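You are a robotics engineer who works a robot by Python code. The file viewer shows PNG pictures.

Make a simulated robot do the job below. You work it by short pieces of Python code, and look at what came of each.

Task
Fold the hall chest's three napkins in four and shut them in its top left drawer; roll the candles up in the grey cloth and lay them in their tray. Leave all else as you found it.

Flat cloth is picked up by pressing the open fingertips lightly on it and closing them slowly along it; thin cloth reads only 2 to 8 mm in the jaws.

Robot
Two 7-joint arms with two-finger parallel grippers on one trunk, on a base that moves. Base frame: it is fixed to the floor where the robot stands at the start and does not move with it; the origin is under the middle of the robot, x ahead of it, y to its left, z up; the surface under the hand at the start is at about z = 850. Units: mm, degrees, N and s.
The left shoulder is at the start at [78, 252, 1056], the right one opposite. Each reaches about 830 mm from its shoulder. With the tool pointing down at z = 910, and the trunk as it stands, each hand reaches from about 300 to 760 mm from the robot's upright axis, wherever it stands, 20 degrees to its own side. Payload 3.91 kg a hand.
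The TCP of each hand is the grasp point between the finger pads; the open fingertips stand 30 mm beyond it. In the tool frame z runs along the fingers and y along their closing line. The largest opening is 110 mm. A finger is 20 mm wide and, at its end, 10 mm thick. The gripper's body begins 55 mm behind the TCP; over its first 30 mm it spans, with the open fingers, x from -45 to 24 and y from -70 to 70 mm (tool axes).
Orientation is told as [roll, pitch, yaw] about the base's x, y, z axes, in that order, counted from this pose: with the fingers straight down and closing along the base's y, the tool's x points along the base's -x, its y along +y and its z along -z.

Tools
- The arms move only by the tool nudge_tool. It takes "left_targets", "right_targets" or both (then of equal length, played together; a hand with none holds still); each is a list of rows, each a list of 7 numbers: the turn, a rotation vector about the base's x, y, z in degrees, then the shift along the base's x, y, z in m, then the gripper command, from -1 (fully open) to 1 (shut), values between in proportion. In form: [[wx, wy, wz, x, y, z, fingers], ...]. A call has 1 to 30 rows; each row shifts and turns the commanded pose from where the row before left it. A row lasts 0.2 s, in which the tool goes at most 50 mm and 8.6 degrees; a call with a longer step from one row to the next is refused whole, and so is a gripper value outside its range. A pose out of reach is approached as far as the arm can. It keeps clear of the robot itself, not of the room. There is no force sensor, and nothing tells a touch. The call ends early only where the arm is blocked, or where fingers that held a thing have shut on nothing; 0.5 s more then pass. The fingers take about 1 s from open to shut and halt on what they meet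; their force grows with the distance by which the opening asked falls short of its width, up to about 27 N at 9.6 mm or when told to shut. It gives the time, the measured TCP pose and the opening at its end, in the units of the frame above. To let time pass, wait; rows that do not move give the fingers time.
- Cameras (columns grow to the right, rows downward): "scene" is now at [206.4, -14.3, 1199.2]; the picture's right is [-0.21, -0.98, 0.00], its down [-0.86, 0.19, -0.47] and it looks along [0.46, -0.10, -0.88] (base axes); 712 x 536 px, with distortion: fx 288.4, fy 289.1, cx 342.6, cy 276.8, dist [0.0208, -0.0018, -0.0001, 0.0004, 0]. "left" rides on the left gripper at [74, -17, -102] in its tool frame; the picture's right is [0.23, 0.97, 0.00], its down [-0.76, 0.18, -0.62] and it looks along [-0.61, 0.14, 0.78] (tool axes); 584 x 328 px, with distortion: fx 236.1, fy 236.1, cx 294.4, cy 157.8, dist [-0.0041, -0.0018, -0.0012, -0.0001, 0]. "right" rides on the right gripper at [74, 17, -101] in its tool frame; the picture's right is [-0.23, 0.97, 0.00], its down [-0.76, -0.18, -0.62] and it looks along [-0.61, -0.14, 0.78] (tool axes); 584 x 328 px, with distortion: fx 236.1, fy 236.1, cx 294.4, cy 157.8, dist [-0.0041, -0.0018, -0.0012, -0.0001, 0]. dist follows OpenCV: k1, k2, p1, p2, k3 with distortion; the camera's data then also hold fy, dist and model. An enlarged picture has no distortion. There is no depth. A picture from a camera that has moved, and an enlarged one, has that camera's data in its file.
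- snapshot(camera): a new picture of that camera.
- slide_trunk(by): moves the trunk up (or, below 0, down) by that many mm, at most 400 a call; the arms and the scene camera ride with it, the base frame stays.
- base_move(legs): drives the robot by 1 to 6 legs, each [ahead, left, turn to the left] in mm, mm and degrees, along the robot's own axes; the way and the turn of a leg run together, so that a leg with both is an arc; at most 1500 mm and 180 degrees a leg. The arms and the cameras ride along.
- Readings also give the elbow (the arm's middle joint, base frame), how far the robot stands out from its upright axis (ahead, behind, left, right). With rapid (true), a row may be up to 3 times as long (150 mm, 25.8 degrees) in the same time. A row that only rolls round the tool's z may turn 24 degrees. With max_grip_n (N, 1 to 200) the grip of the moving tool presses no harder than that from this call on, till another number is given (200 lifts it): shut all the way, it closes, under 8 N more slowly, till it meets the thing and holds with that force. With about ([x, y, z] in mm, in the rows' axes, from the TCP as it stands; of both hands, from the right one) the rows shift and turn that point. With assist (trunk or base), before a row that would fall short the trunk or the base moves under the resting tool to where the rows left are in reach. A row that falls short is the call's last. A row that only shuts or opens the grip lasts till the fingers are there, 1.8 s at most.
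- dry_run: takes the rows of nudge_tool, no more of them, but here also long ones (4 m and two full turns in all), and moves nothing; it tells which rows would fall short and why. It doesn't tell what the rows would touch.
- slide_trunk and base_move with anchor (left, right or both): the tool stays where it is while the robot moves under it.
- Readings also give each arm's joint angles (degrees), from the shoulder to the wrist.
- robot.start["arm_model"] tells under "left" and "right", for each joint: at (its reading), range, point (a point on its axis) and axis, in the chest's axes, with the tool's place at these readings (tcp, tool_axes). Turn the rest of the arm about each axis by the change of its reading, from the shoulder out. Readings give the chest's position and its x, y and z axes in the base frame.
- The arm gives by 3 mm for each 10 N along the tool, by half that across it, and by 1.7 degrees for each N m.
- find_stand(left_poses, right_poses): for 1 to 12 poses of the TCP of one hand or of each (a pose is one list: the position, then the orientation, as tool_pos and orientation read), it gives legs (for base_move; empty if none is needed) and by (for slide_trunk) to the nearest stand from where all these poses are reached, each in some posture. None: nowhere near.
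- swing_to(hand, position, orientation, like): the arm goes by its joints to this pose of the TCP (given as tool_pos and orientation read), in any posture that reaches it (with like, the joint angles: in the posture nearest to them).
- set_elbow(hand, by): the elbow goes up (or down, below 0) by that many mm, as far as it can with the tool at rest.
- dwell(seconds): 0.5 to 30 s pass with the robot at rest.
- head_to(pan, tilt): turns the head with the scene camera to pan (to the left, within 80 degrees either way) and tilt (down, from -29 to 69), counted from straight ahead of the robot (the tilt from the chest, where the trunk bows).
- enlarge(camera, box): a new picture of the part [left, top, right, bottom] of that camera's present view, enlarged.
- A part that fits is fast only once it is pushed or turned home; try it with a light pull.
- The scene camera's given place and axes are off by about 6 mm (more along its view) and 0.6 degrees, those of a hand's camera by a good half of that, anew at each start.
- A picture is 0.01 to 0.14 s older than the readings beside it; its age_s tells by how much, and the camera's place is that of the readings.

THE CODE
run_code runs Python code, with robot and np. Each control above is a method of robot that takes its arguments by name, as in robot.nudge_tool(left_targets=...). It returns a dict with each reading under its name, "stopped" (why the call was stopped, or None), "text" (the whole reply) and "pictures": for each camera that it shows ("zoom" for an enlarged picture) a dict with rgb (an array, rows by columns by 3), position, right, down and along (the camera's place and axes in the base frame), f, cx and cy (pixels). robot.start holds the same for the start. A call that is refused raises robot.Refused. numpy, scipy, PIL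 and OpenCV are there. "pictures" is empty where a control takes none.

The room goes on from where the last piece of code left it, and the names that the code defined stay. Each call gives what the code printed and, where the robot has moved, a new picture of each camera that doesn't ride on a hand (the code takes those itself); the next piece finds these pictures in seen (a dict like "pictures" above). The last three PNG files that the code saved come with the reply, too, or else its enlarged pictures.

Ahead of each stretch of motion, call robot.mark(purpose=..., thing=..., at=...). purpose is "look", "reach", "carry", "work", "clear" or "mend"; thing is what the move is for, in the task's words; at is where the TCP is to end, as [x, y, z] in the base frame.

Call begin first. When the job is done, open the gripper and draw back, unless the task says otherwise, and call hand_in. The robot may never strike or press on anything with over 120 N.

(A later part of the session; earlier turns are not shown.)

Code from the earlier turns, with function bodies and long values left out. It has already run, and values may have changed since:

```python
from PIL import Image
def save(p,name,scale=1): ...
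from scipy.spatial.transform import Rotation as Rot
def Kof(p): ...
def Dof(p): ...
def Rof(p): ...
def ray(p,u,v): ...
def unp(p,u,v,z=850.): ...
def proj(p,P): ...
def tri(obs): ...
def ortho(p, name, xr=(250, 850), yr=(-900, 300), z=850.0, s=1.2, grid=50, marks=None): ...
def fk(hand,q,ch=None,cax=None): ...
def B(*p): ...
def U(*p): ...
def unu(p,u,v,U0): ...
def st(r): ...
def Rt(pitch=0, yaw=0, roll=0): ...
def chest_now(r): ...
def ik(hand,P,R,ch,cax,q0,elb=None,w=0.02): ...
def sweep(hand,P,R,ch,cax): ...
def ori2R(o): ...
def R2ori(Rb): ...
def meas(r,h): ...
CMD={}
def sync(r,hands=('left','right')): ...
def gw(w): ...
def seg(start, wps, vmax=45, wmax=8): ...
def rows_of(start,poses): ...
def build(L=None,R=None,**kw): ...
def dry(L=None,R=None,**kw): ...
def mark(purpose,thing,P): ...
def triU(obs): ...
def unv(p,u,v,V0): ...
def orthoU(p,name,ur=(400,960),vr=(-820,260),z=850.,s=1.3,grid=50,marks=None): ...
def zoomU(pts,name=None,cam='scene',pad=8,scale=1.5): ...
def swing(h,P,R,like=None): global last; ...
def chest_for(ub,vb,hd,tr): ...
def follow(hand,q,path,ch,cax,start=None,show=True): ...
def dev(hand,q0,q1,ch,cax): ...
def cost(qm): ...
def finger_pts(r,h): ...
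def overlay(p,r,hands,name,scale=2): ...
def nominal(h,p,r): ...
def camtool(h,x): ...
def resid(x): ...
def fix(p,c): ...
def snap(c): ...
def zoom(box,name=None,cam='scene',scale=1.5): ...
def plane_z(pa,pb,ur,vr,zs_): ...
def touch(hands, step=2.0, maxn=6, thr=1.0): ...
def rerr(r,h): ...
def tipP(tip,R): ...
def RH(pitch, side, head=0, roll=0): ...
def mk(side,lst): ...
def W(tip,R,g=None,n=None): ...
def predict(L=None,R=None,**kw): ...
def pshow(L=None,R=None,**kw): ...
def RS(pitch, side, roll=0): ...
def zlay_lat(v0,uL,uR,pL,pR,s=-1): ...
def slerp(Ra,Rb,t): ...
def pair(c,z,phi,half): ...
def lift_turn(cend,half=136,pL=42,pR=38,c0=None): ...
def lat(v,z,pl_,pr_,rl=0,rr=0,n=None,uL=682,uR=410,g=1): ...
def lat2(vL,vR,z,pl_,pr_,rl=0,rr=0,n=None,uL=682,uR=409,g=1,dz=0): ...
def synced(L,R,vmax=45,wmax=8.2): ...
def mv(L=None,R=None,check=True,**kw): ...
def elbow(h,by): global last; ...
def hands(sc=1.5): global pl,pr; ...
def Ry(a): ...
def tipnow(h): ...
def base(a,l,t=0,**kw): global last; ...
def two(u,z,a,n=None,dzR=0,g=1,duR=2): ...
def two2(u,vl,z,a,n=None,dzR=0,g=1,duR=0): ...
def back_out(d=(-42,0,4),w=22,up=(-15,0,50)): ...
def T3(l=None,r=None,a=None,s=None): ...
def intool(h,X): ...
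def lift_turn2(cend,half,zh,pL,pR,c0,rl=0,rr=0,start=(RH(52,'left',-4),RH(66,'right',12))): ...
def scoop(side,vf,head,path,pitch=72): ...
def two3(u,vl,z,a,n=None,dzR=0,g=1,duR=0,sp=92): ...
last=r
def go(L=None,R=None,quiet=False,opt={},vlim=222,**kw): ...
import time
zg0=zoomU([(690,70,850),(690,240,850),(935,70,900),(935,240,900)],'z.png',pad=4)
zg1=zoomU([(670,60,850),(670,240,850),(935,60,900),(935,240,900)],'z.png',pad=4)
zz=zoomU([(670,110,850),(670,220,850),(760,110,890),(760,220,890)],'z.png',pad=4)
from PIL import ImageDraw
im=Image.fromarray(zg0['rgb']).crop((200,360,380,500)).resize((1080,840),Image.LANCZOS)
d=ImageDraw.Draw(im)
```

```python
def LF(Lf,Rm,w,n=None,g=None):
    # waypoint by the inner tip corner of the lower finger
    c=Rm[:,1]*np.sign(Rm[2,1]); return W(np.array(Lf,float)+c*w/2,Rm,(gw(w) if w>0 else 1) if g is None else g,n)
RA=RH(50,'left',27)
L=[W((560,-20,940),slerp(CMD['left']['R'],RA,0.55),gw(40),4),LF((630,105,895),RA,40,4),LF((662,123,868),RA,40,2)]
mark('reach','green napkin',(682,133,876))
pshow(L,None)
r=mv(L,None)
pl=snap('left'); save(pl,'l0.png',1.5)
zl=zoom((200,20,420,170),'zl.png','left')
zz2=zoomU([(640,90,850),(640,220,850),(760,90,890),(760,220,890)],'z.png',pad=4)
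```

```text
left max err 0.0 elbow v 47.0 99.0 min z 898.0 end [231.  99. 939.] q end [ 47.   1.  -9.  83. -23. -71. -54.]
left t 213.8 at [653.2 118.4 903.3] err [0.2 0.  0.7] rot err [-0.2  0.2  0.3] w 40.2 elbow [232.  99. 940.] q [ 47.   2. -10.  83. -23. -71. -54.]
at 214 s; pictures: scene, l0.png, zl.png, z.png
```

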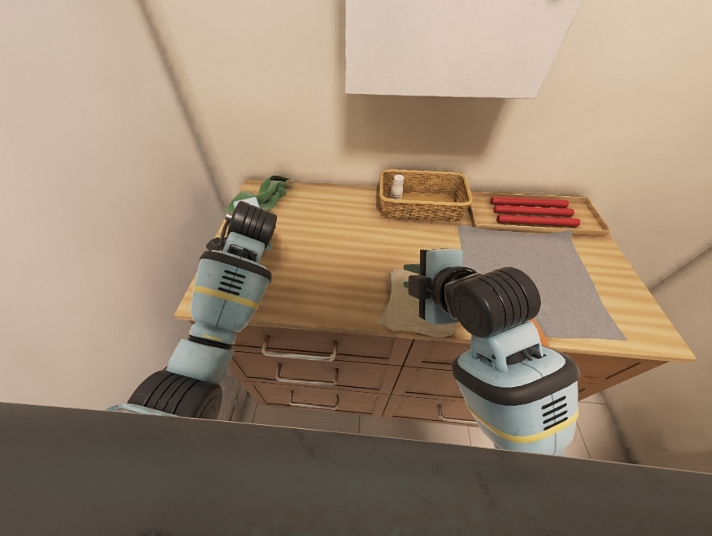

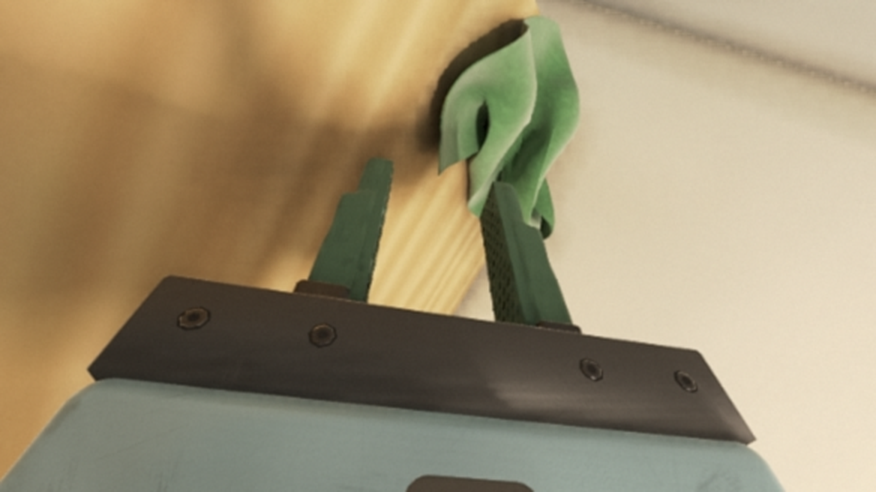

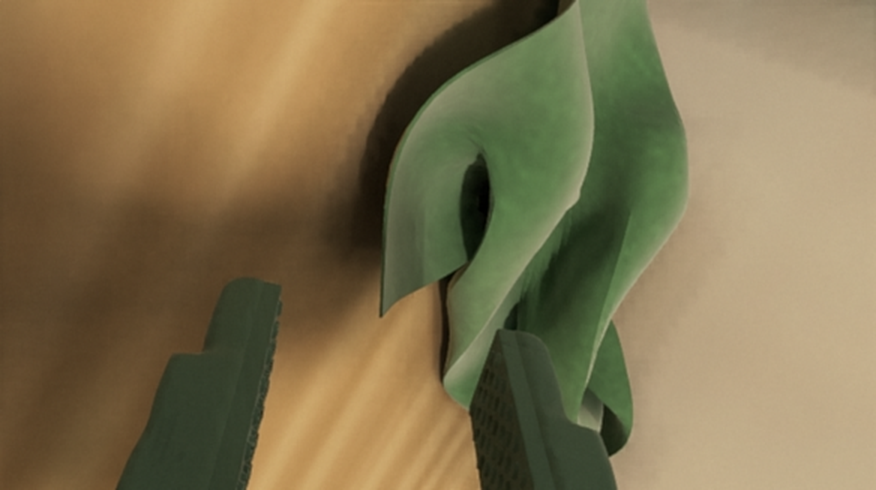

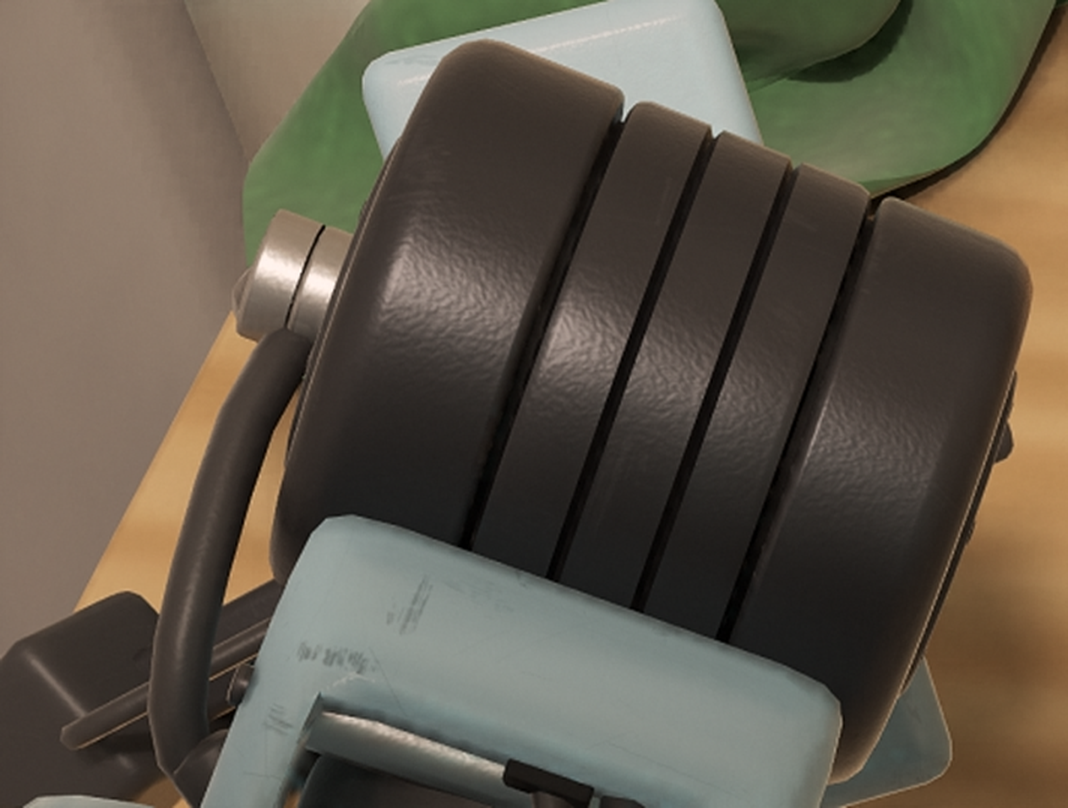

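```python
X,e=triU([(zz,753/1.5,507/1.5),(zl,381/1.5,316/1.5)]); print(X,e)
print(triU([(zz,722/1.5,343/1.5),(zl,467/1.5,263/1.5)]), triU([(zz,265/1.5,410/1.5),(zl,578/1.5,2/1.5)]))
# edge E1 points from the scene view, projected at several heights into the hand view
im=Image.fromarray(zl['rgb']).resize((int(zl['rgb'].shape[1]*1.5),int(zl['rgb'].shape[0]*1.5)),Image.LANCZOS); d=ImageDraw.Draw(im)
for px in [(700,530),(640,557),(580,577),(520,585),(768,440),(760,385)]:
    for z_ in (855,860,865,870,875):
        Xb=unp(zz,px[0]/1.5,px[1]/1.5,z_); x,y=proj(zl,Xb[None])[0]*1.5; d.ellipse([x-2,y-2,x+2,y+2],fill=(255,0,0)); 
        if z_ in(855,875): d.text((x+3,y),str(z_),fill=(255,255,0))
    print(px,U(unp(zz,px[0]/1.5,px[1]/1.5,865)).round(1))
im.save('zl.png')
```

```text
[699.  131.1 866.2] [0.1 0.1]
(array([746.1, 152. , 855.7]), array([0., 0.])) (array([721. , 214.5, 859.3]), array([0.4, 0.4]))
(700, 530) [694.9 138.2 865. ]
(640, 557) [688.5 145.3 865. ]
(580, 577) [683.6 152.7 865. ]
(520, 585) [681.1 160.8 865. ]
(768, 440) [714.9 133.7 865. ]
(760, 385) [726.8 138.3 865. ]
at 214 s; pictures: zl.png
```

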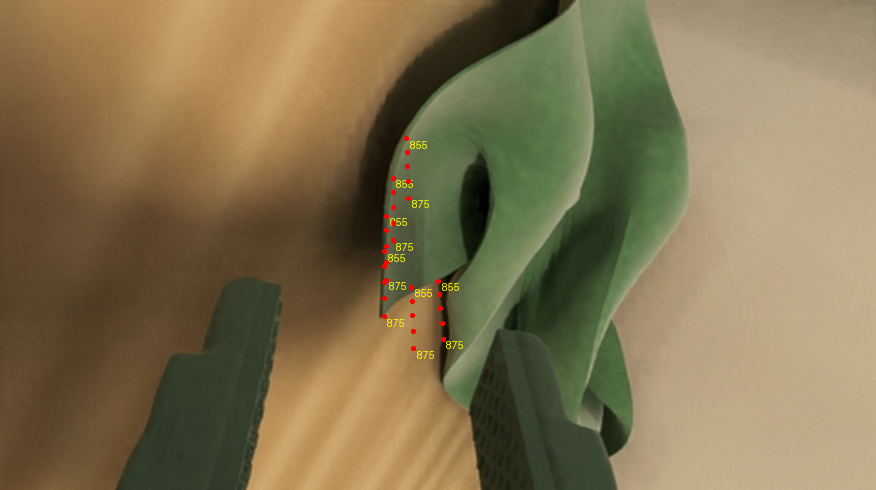

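```python
mark('reach','green napkin',(700,138,890))
L=[LF((678,127,859),RA,40,2),LF((692,134,857),RA,40,2),LF((708,142,857),RA,40,3)]
r=mv(L,None)
pl=snap('left'); save(pl,'l0.png',1.5)
zl2=zoom((200,20,420,170),'zl.png','left')
```

```text
left t 215.6 at [699.5 138.2 890.9] err [ 0.5  0.8 -0.7] rot err [-0.1 -0.2 -0.1] w 40.2 elbow [266. 106. 967.] q [ 55.   3.  -9.  68. -21. -62. -52.]
at 216 s; pictures: scene, l0.png, zl.png
```

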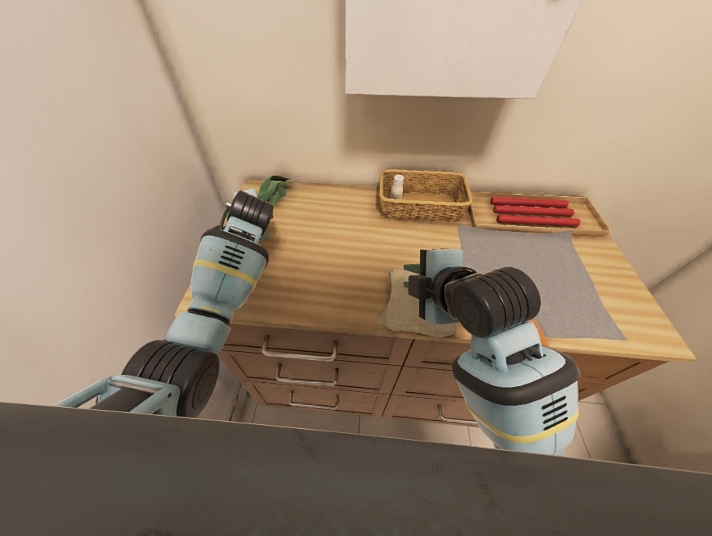

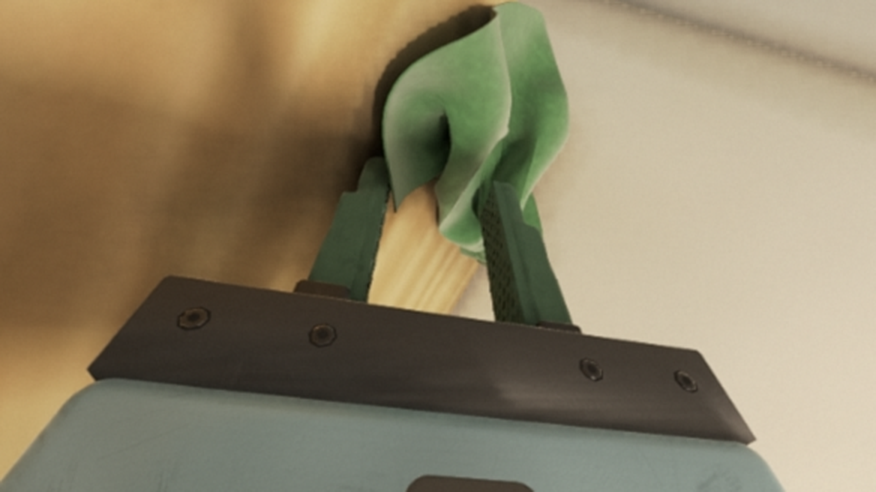

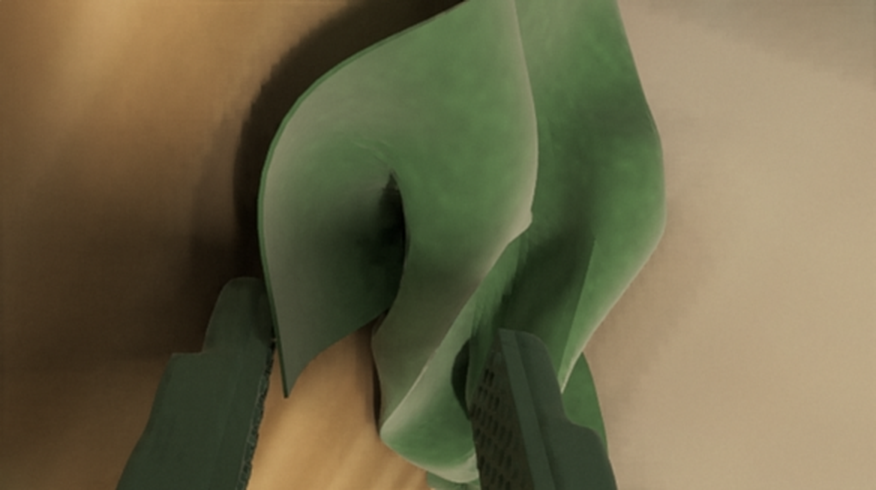

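```python
P,Rm=meas(last,'left')[:2]
print(P,Rm.round(2))
X,e=triU([(zl,381/1.5,316/1.5),(zl2,287/1.5,398/1.5)]); print(X,e, Rm.T@(X-P))
for z_ in (862,866,870,874):
    X=U(unp(zl2,287/1.5,398/1.5,z_)); print(z_,X.round(1),(Rm.T@(X-P)).round(1))
for px in [(275,340),(268,290),(262,230)]:
    print(px,[(Rm.T@(U(unp(zl2,px[0]/1.5,px[1]/1.5,z_))-P)).round(1) for z_ in (860,865,870)])
for px in [(320,355),(370,322)]:
    print(px,[(Rm.T@(U(unp(zl2,px[0]/1.5,px[1]/1.5,z_))-P)).round(1) for z_ in (855,860,865)])
```

```text
[699.52447554 138.20636064 890.9       ] [[-0.45  0.57  0.69]
 [ 0.89  0.29  0.35]
 [-0.    0.77 -0.64]]
[723.1 128.3 854.4] [1.7 1.7] [-19.37332592 -17.44232584  36.1473491 ]
862 [714.  130.6 862. ] [-13.2 -16.1  25.8]
866 [707.6 132.5 866. ] [ -8.7 -16.2  19.5]
870 [701.3 134.3 870. ] [ -4.2 -16.2  13.3]
874 [694.9 136.1 874. ] [  0.3 -16.2   7. ]
(275, 340) [array([  0.3, -20.1,  24.1]), array([  4.9, -19.9,  16.6]), array([  9.5, -19.6,   9. ])]
(268, 290) [array([ 11.5, -22.5,  21.2]), array([ 15.4, -22.1,  13.9]), array([ 19.3, -21.7,   6.5])]
(262, 230) [array([ 23. , -24.6,  18.6]), array([ 26.2, -24.1,  11.4]), array([ 29.4, -23.6,   4.2])]
(320, 355) [array([-12.9, -10.8,  43.1]), array([ -7.8, -11.1,  34.9]), array([ -2.6, -11.5,  26.7])]
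(370, 322) [array([-9.3, -0.9, 55. ]), array([-4.4, -1.8, 46.1]), array([ 0.5, -2.7, 37.1])]
at 216 s; pictures: none, as the robot has not moved
```

```python
mark('reach','green napkin',(694,134,877))
L=[LF((714,144,857),RA,40,1),LF((715,144,857.3),RA,24,2),LF((715,144,857.5),RA,0,3),LF((715,144,857.5),RA,0,1)]
r=mv(L,None)
pl=snap('left'); save(pl,'l0.png',1.5)
zl2=zoom((200,20,420,170),'zl.png','left')
```

```text
left t 217.2 at [694.3 133.5 876.9] err [-0.2 -0.1  0.1] rot err [ 0.3 -0.2 -0.1] w 1.8 elbow [260. 104. 962.] q [ 53.   2.  -9.  67. -22. -61. -51.]
at 217 s; pictures: scene, l0.png, zl.png
```

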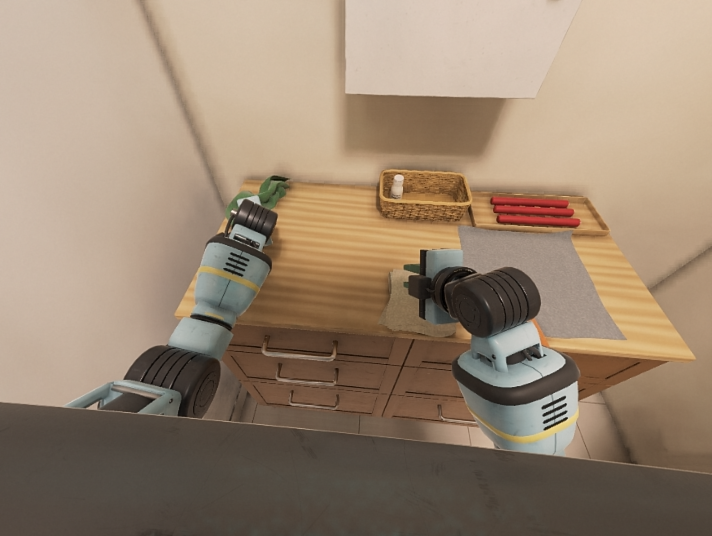

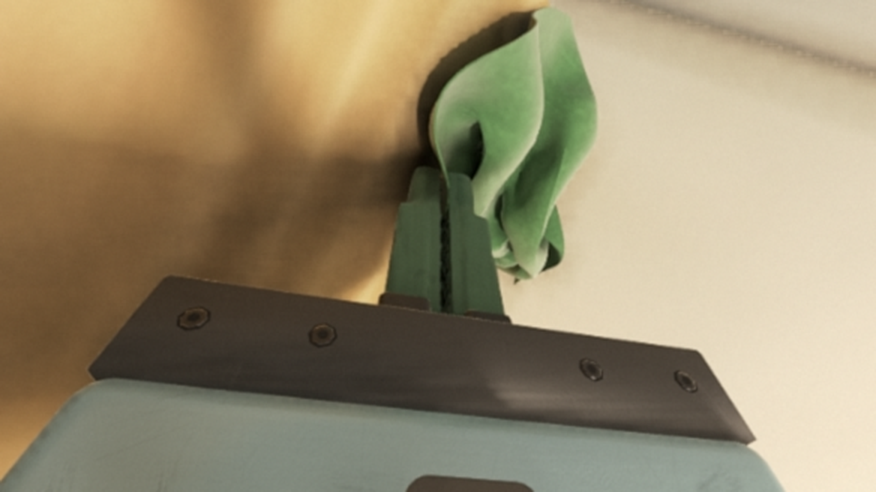

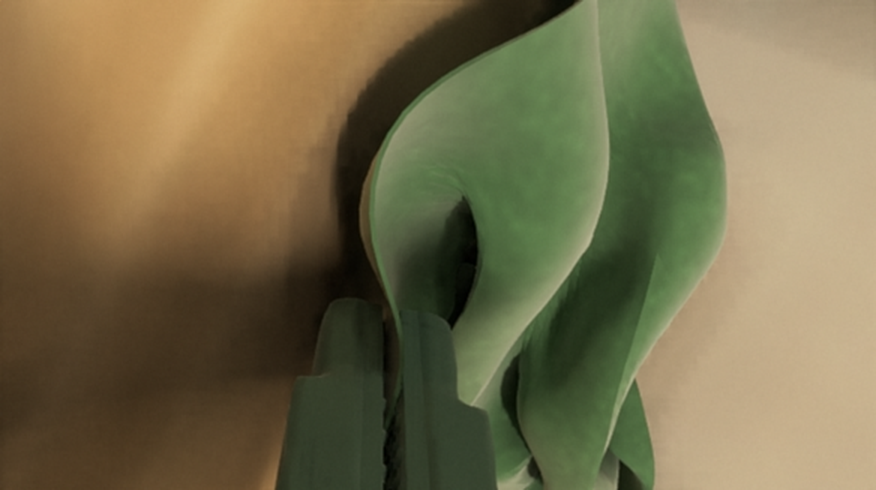

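```python
print([ (j['range']) for j in robot.start['arm_model']['left']['joints']] if 'joints' in robot.start['arm_model']['left'] else robot.start['arm_model']['left'].keys())
RE=Rt(58,0,0)
Lg=[W((705,135,885),RA,1,2),W((685,95,960),slerp(RA,RE,0.15),1,3),W((660,20,1090),slerp(RA,RE,0.5),1,5),W((645,-35,1210),slerp(RA,RE,0.85),1,5),W((640,-50,1265),RE,1,4)]
pshow(Lg,None)
o=predict(*synced(Lg,None))['left']; print(o['Q'][::3].round())
```

```text
dict_keys(['at', 'range', 'point', 'axis', 'slides', 'tcp', 'tool_axes'])
left max err 0.0 elbow v -21.0 102.0 min z 959.0 end [ 332.  -21. 1099.] q end [  80.  -20.   -6.   97.  -20. -104.    4.]
[[  53.    2.   -9.   70.  -22.  -64.  -52.]
 [  53.   -2.   -8.   83.  -21.  -75.  -51.]
 [  56.   -9.   -5.   92.  -22.  -86.  -45.]
 [  62.  -17.   -3.   98.  -25.  -93.  -36.]
 [  69.  -20.   -3.   99.  -24.  -99.  -22.]
 [  75.  -20.   -6.   99.  -21. -102.   -6.]
 [  80.  -20.   -6.   97.  -20. -104.    4.]]
at 217 s; pictures: none, as the robot has not moved
```

```python
print(np.round(robot.start['arm_model']['left']['range']),np.round(robot.start['arm_model']['right']['range']))
RE=Rt(64,0,0)
Lg=[W((705,135,885),RA,1,2),W((685,95,960),slerp(RA,RE,0.15),1,3),W((660,20,1090),slerp(RA,RE,0.5),1,5),W((648,-35,1210),slerp(RA,RE,0.85),1,5),W((645,-50,1265),RE,1,4)]
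pshow(Lg,None)
mark('carry','green napkin',(618,-50,1278))
r=mv(Lg,None)
zh=zoomU([(520,80,850),(520,-180,850),(640,80,1290),(640,-180,1290),(760,-50,850)],'z.png')
hands()
```

```text
[[ -66.  170.]
 [ -23.  147.]
 [-147.  147.]
 [   2.  144.]
 [-164.  164.]
 [-115.  115.]
 [-172.  172.]] [[ -66.  170.]
 [ -23.  147.]
 [-147.  147.]
 [   2.  144.]
 [-164.  164.]
 [-115.  115.]
 [-172.  172.]]
left max err 0.0 elbow v -22.0 102.0 min z 958.0 end [ 324.  -22. 1080.] q end [ 77. -20.  -7. 100. -20. -98.   3.]
left t 221.5 at [ 618.8  -50.3 1278.4] err [ 0.8 -0.3  0.2] rot err [ 0.3  0.1 -0.2] w 1.8 elbow [ 340.   25. 1083.] q [  79.  -11.  -15.  100.  -11. -100.   13.]
at 224 s; pictures: scene, z.png, l0.png, r0.png
```

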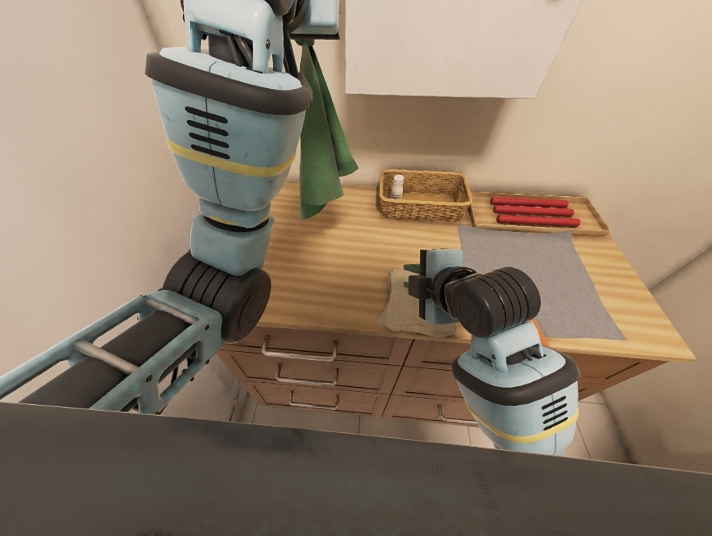

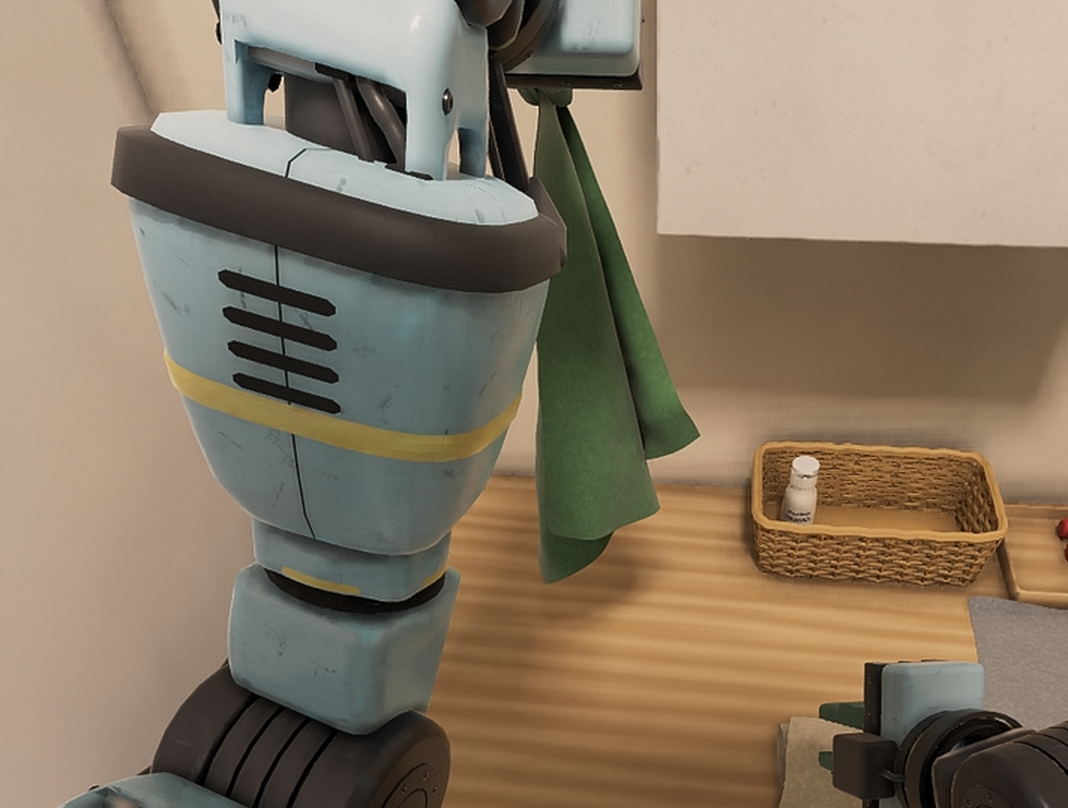

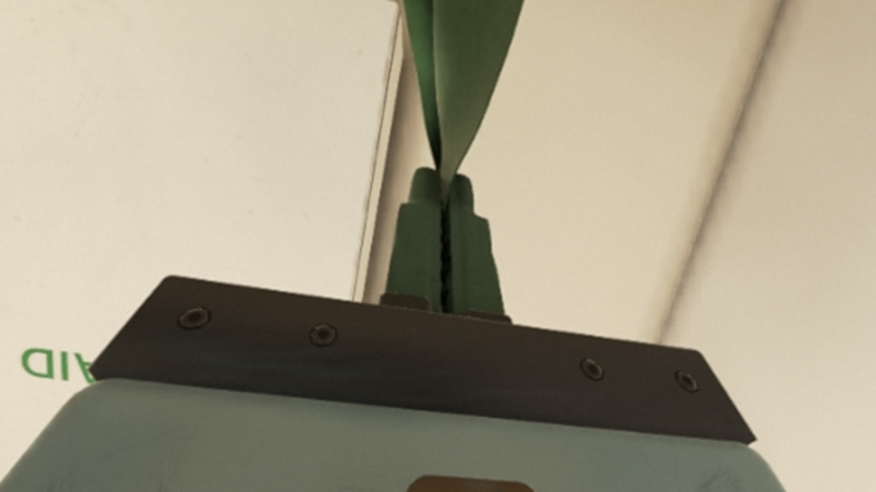

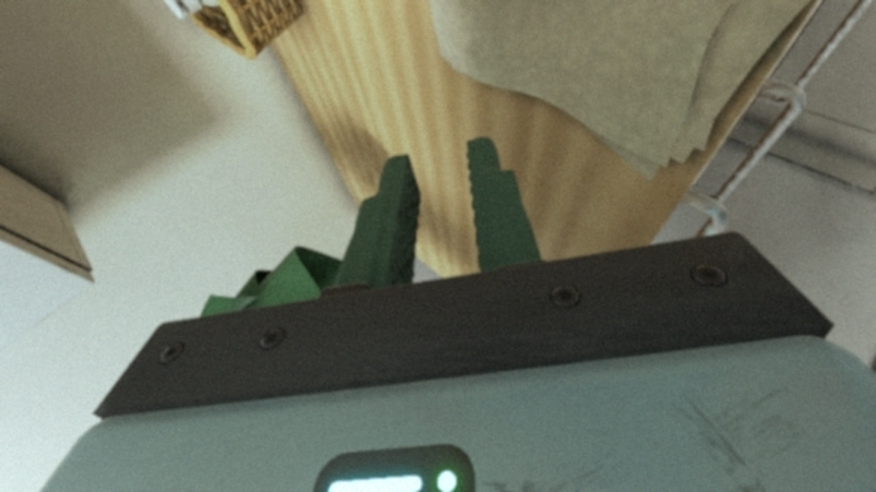

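```python
zh=zoom((290,130,370,230),'z.png')
zr=zoom((120,140,250,230),'zr.png','right')
A=tipnow('left')
for nm,px in [('B',(660,508)),('D',(700,435)),('C',(545,583))]:
    pass
print(zh['rgb'].shape, zr['rgb'].shape)
```

```text
(539, 712, 3) (327, 584, 3)
at 226 s; pictures: z.png, zr.png
```

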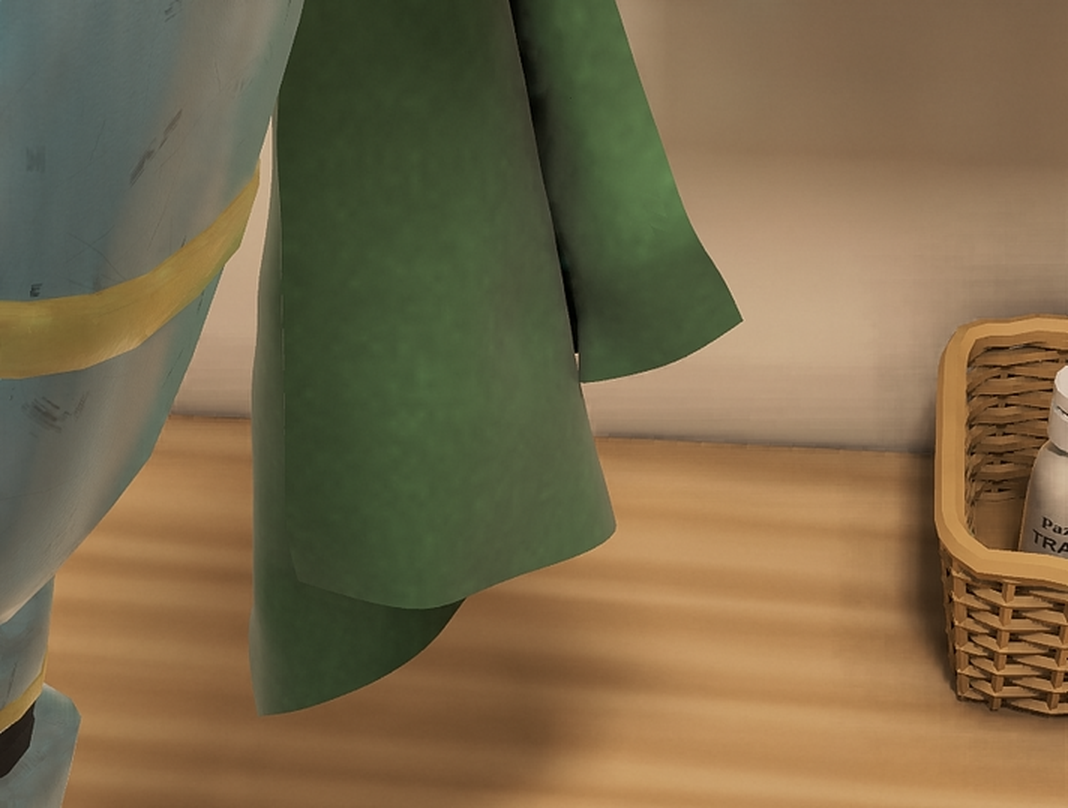

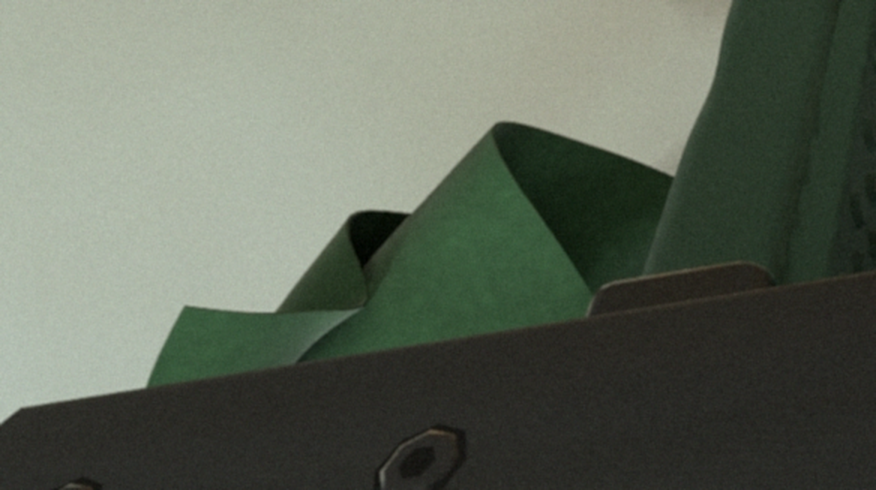

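```python
D,e=triU([(zh,743/1.5,320/1.5),(zr,185/1.5,305/1.5)]); print('D',D,e,np.linalg.norm(D-A))
print('foldR',triU([(zh,614/1.5,532/1.5),(zr,497/1.5,124/1.5)]))
print('fold2',triU([(zh,580/1.5,383/1.5),(zr,360/1.5,309/1.5)]))
def on_sphere(p,x,y,c,r):
    o=U(p['position']); d=U(ray(p,x,y)); d=d/np.linalg.norm(d); t0=(c-o)@d; h2=r*r-np.sum((o+t0*d-c)**2)
    return [(o+(t0+s*np.sqrt(max(h2,0)))*d).round(1) for s in (-1,1)],round(h2**.5 if h2>0 else -(-h2)**.5,1)
Ld=np.linalg.norm(D-A)
print('B',on_sphere(zh,299/1.5,581/1.5,A,Ld+8),on_sphere(zh,299/1.5,581/1.5,A,Ld+15))
print('C',on_sphere(zh,260/1.5,715/1.5,A,(Ld+15)*1.414-15))
print(A)
```

```text
D [ 655.8 -125.9 1064.9] [5.9 5.9] 214.28359713239826
foldR (array([669.5, -94.4, 992.9]), array([4.9, 4.9]))
fold2 (array([ 657.7,  -87.2, 1044.9]), array([5., 5.]))
B ([array([ 463.9,  -65.6, 1137.1]), array([ 565.1,  -38.2, 1057.9])], np.float64(65.7)) ([array([ 447.9,  -69.9, 1149.6]), array([ 581.1,  -33.9, 1045.4])], np.float64(86.5))
C ([array([ 343. ,  -91.9, 1213.5]), array([633. ,  -4. , 959.5])], np.float64(197.7))
[ 645.  -50. 1265.]
at 226 s; pictures: none, as the robot has not moved
```

```python
zh=zoom((290,130,370,230),'z.png')
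zr=zoom((120,140,250,230),'zr.png','right')
zl=zoom((200,0,420,130),'zl.png','left')
```

```text
at 226 s; pictures: z.png, zr.png, zl.png
```

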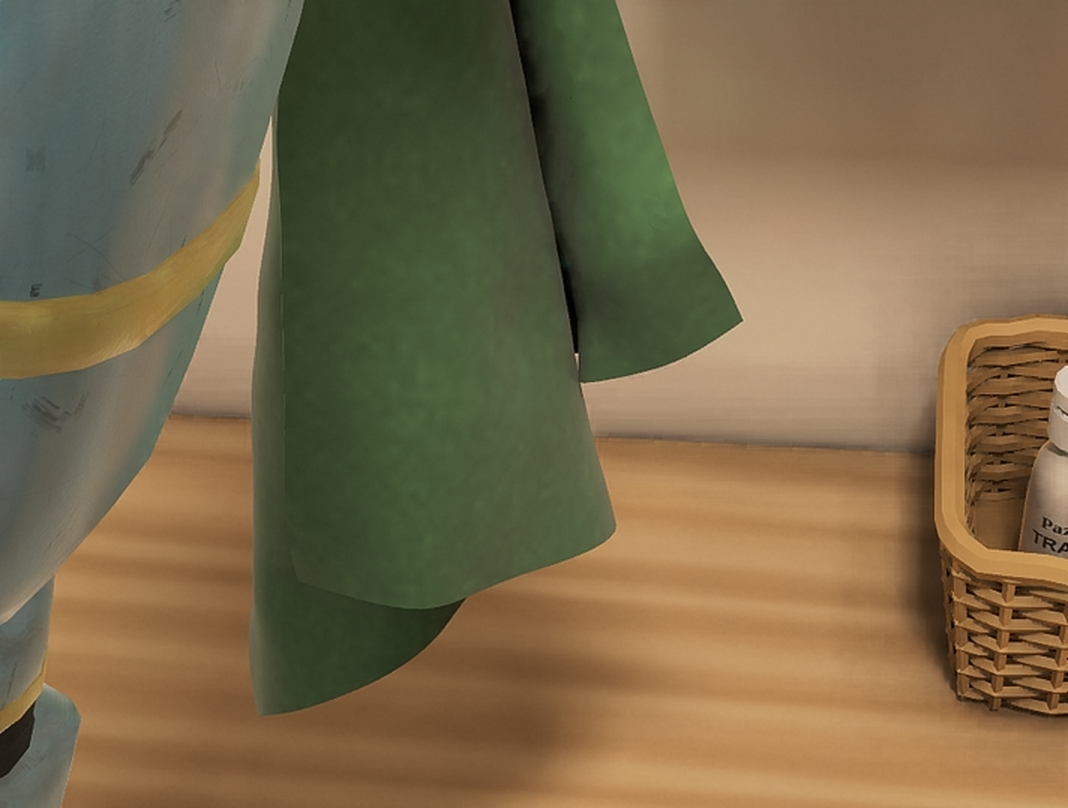

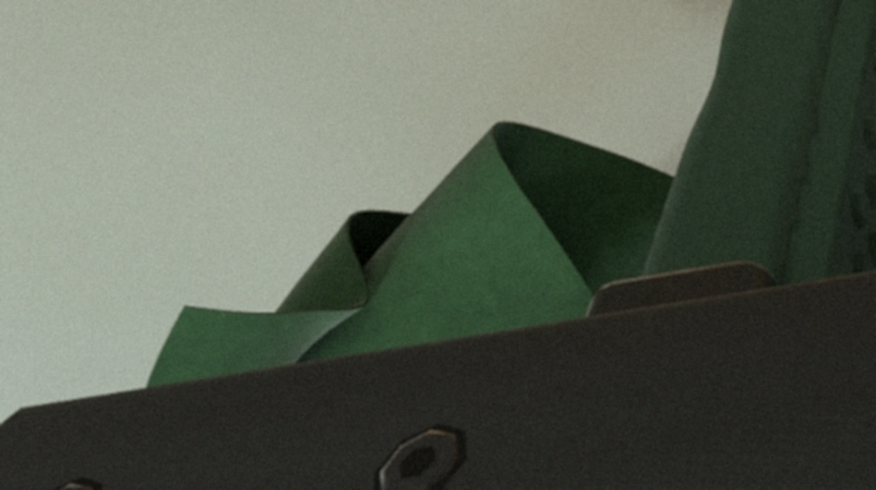

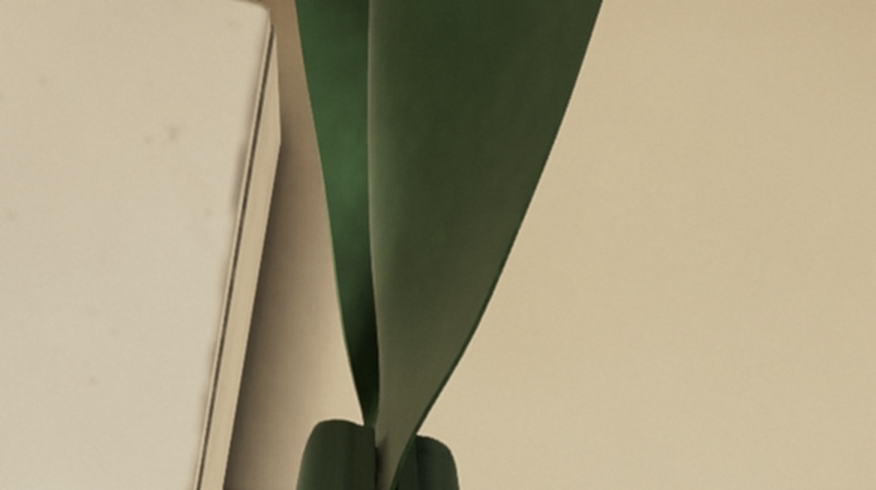

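```python
def RZ(a): return Rot.from_euler('z',a,degrees=True).as_matrix()
RE2=Rt(44,85,0)
RB=RZ(35)@Rt(80,0,0)
Lg=[W((652,-58,1235),slerp(RE,RE2,0.45),1,6),W((660,-70,1200),RE2,1,7)]
Rg=[W((495,-225,1000),slerp(CMD['right']['R'],RB,0.45),gw(45),6),W((490,-185,1015),RB,gw(50),7)]
pshow(Lg,Rg)
o=predict(*synced(Lg,Rg)); print(o['left']['Q'][::3].round()); print(o['right']['Q'][::3].round())
```

```text
left max err 0.0 elbow v -23.0 14.0 min z 1082.0 end [ 335.  -21. 1106.] q end [  82.  -20.   -6.   84.  -17. -107.   93.]
right max err 0.0 elbow v -409.0 -291.0 min z 892.0 end [  44. -291.  901.] q end [ 12. -20.  -9. 129.  24. -59. -39.]
[[  78.  -13.  -14.   99.  -14. -101.   18.]
 [  78.  -18.  -11.   95.  -21. -101.   33.]
 [  79.  -20.   -9.   91.  -22. -103.   52.]
 [  81.  -20.   -8.   88.  -20. -106.   73.]
 [  82.  -20.   -6.   84.  -17. -107.   93.]]
[[ 29.   2. -19. 125.   9. -86. -74.]
 [ 27.  -4. -13. 128.  15. -86. -66.]
 [ 24. -12.  -9. 131.  18. -82. -58.]
 [ 18. -20.  -6. 130.  21. -73. -53.]
 [ 12. -20.  -9. 129.  24. -59. -39.]]
at 226 s; pictures: none, as the robot has not moved
```

```python
mark('reach','green napkin',(466,-202,1020))
r=mv(Lg,Rg)
zh=zoomU([(540,60,860),(540,-230,860),(640,60,1210),(640,-230,1210),(760,-50,850)],'z.png')
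hands()
```

```text
left t 229.1 at [ 639.8  -69.6 1222. ] err [0.6 0.4 0.4] rot err [-0.3  0.2 -0.1] w 1.8 elbow [ 347.   12. 1109.] q [  83.  -13.  -13.   84.   -7. -108.  100.]
right t 229.1 at [ 465.8 -202.2 1020.5] err [-0.  -0.3  0.3] rot err [-0.   0.2 -0.3] w 51.1 elbow [  65. -378.  882.] q [ 16.  -4. -18. 129.  20. -53. -19.]
at 232 s; pictures: scene, z.png, l0.png, r0.png
```

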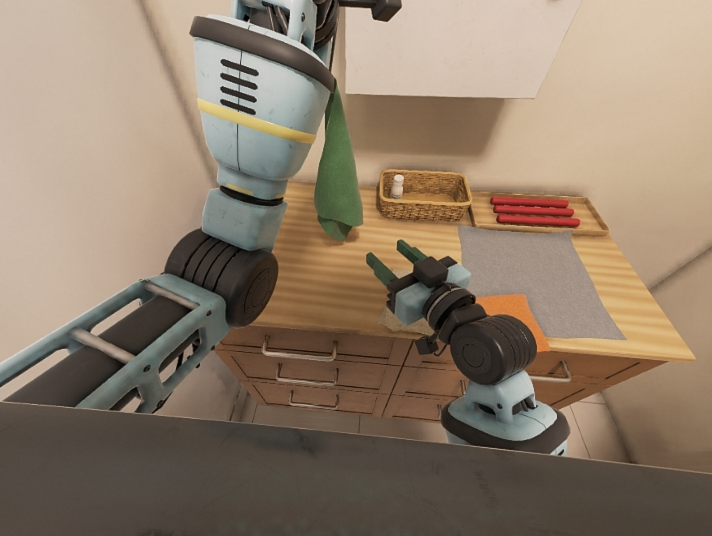

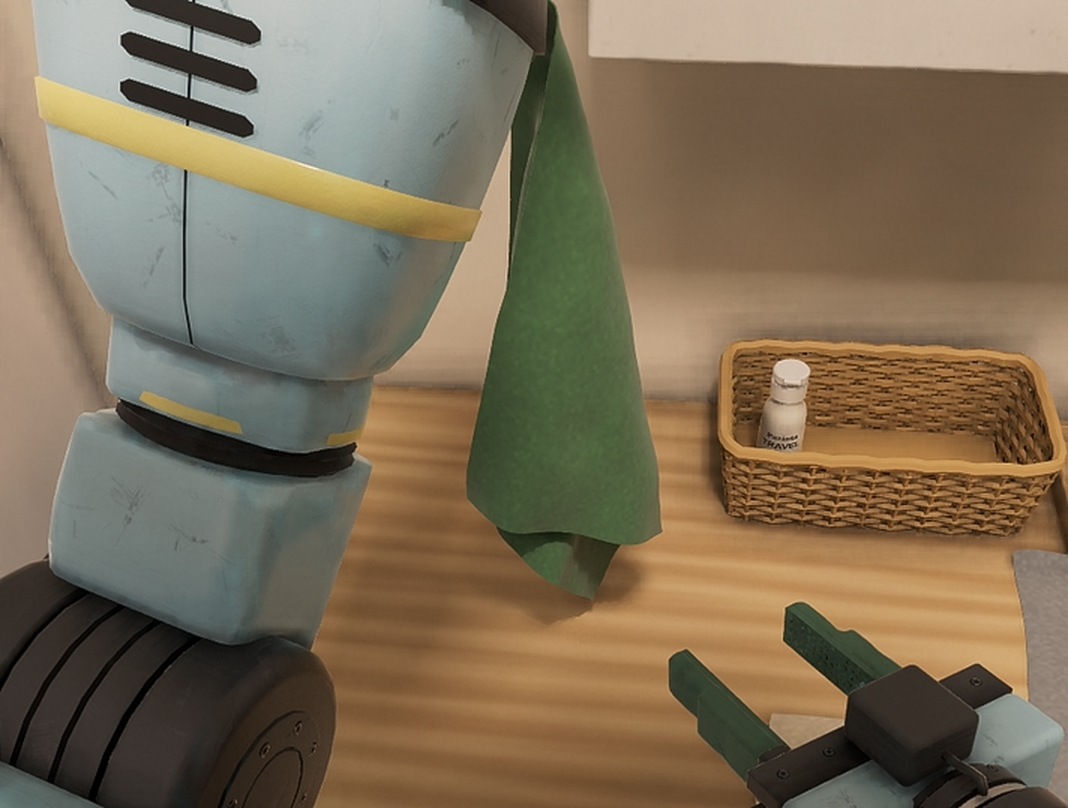

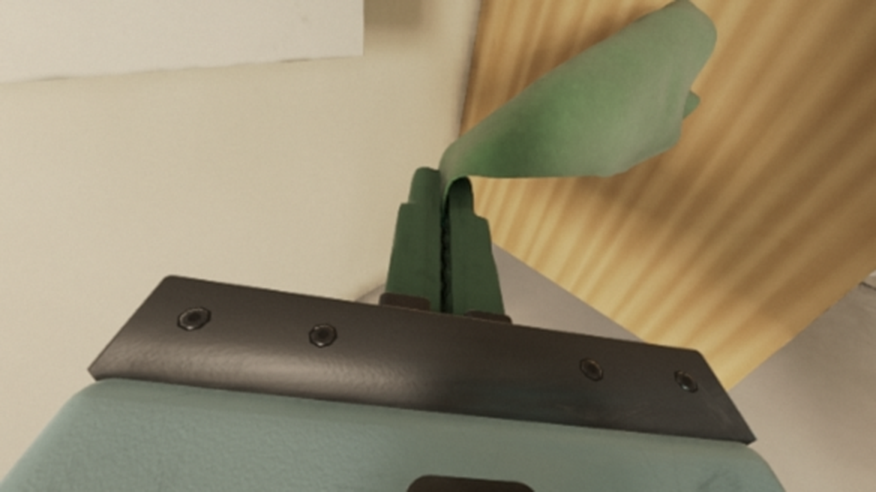

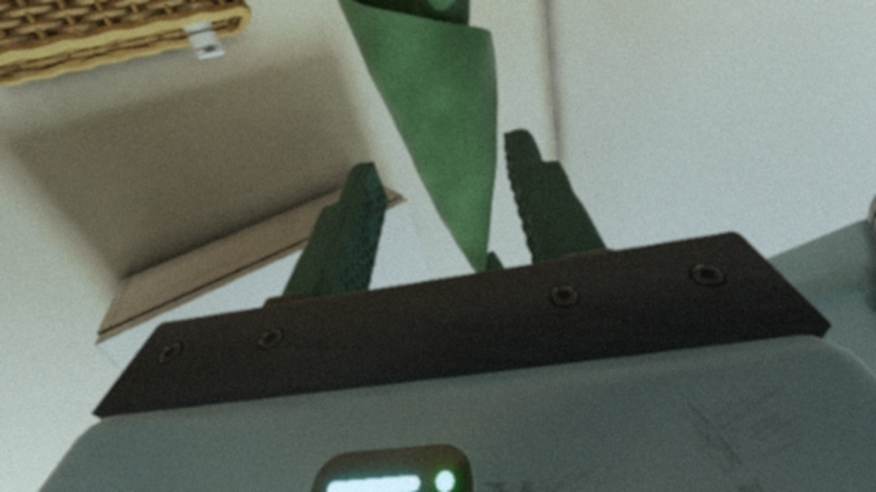

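```python
zh=zoom((300,150,380,250),'z.png')
zr=zoom((210,0,370,100),'zr.png','right')
zl=zoom((280,0,500,140),'zl.png','left')
```

```text
at 235 s; pictures: z.png, zr.png, zl.png
```

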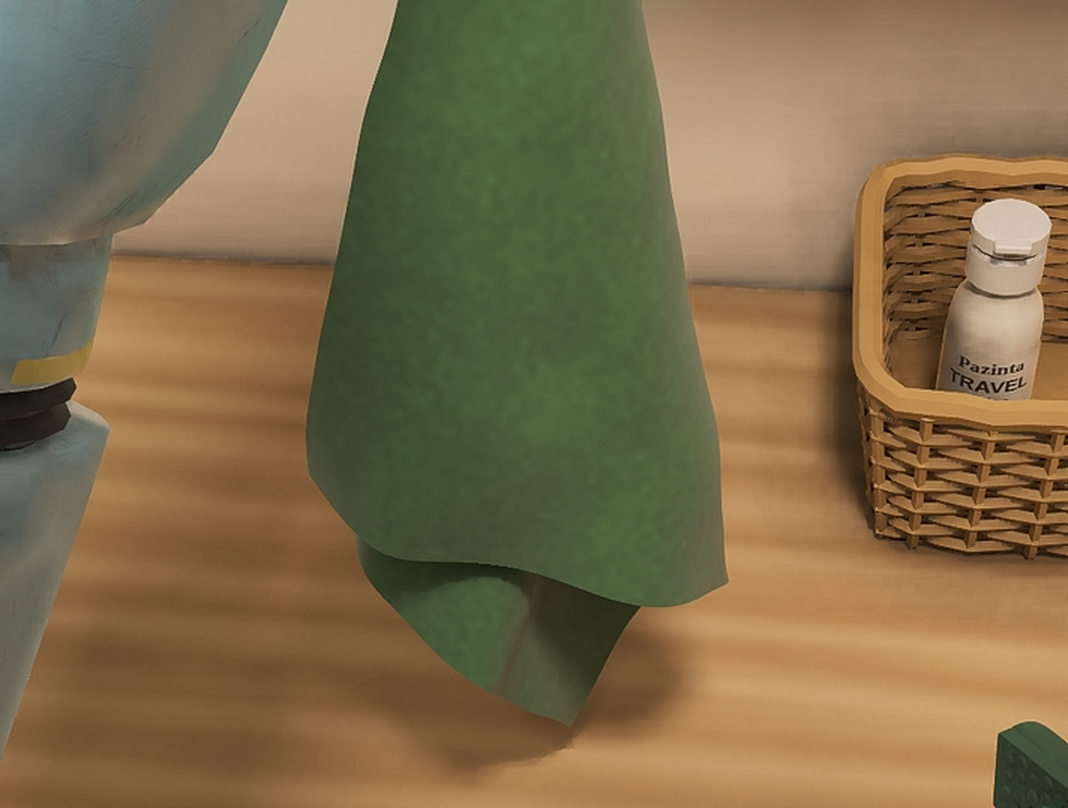

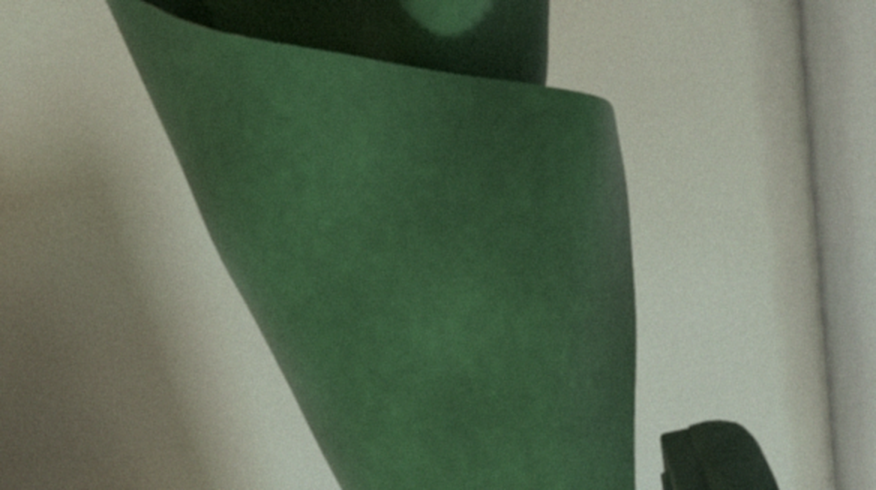

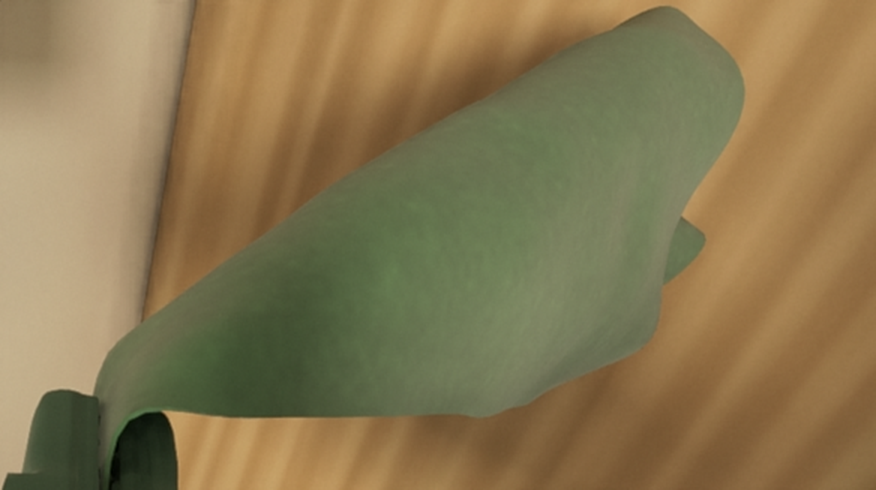

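```python
RE3=Rt(60,-28,0)
Lg=[W((640,-60,1220),RE3,1,15)]
pshow(Lg,None)
mark('mend','green napkin',(614,-60,1235))
r=mv(Lg,None)
time.sleep(2)
zh=zoomU([(540,60,860),(540,-230,860),(640,60,1210),(640,-230,1210),(760,-50,850)],'z.png')
hands()
```

```text
left max err 0.0 elbow v 20.0 154.0 min z 1106.0 end [ 358.  154. 1128.] q end [ 88.  14. -44. 101.  18. -99.  18.]
left t 237.9 at [ 614.7  -59.3 1235.2] err [0.7 0.7 0.2] rot err [ 0.1  0.1 -0.1] w 1.8 elbow [ 357.  152. 1125.] q [  88.   13.  -43.  101.   17. -100.   17.]
at 240 s; pictures: scene, z.png, l0.png, r0.png
```

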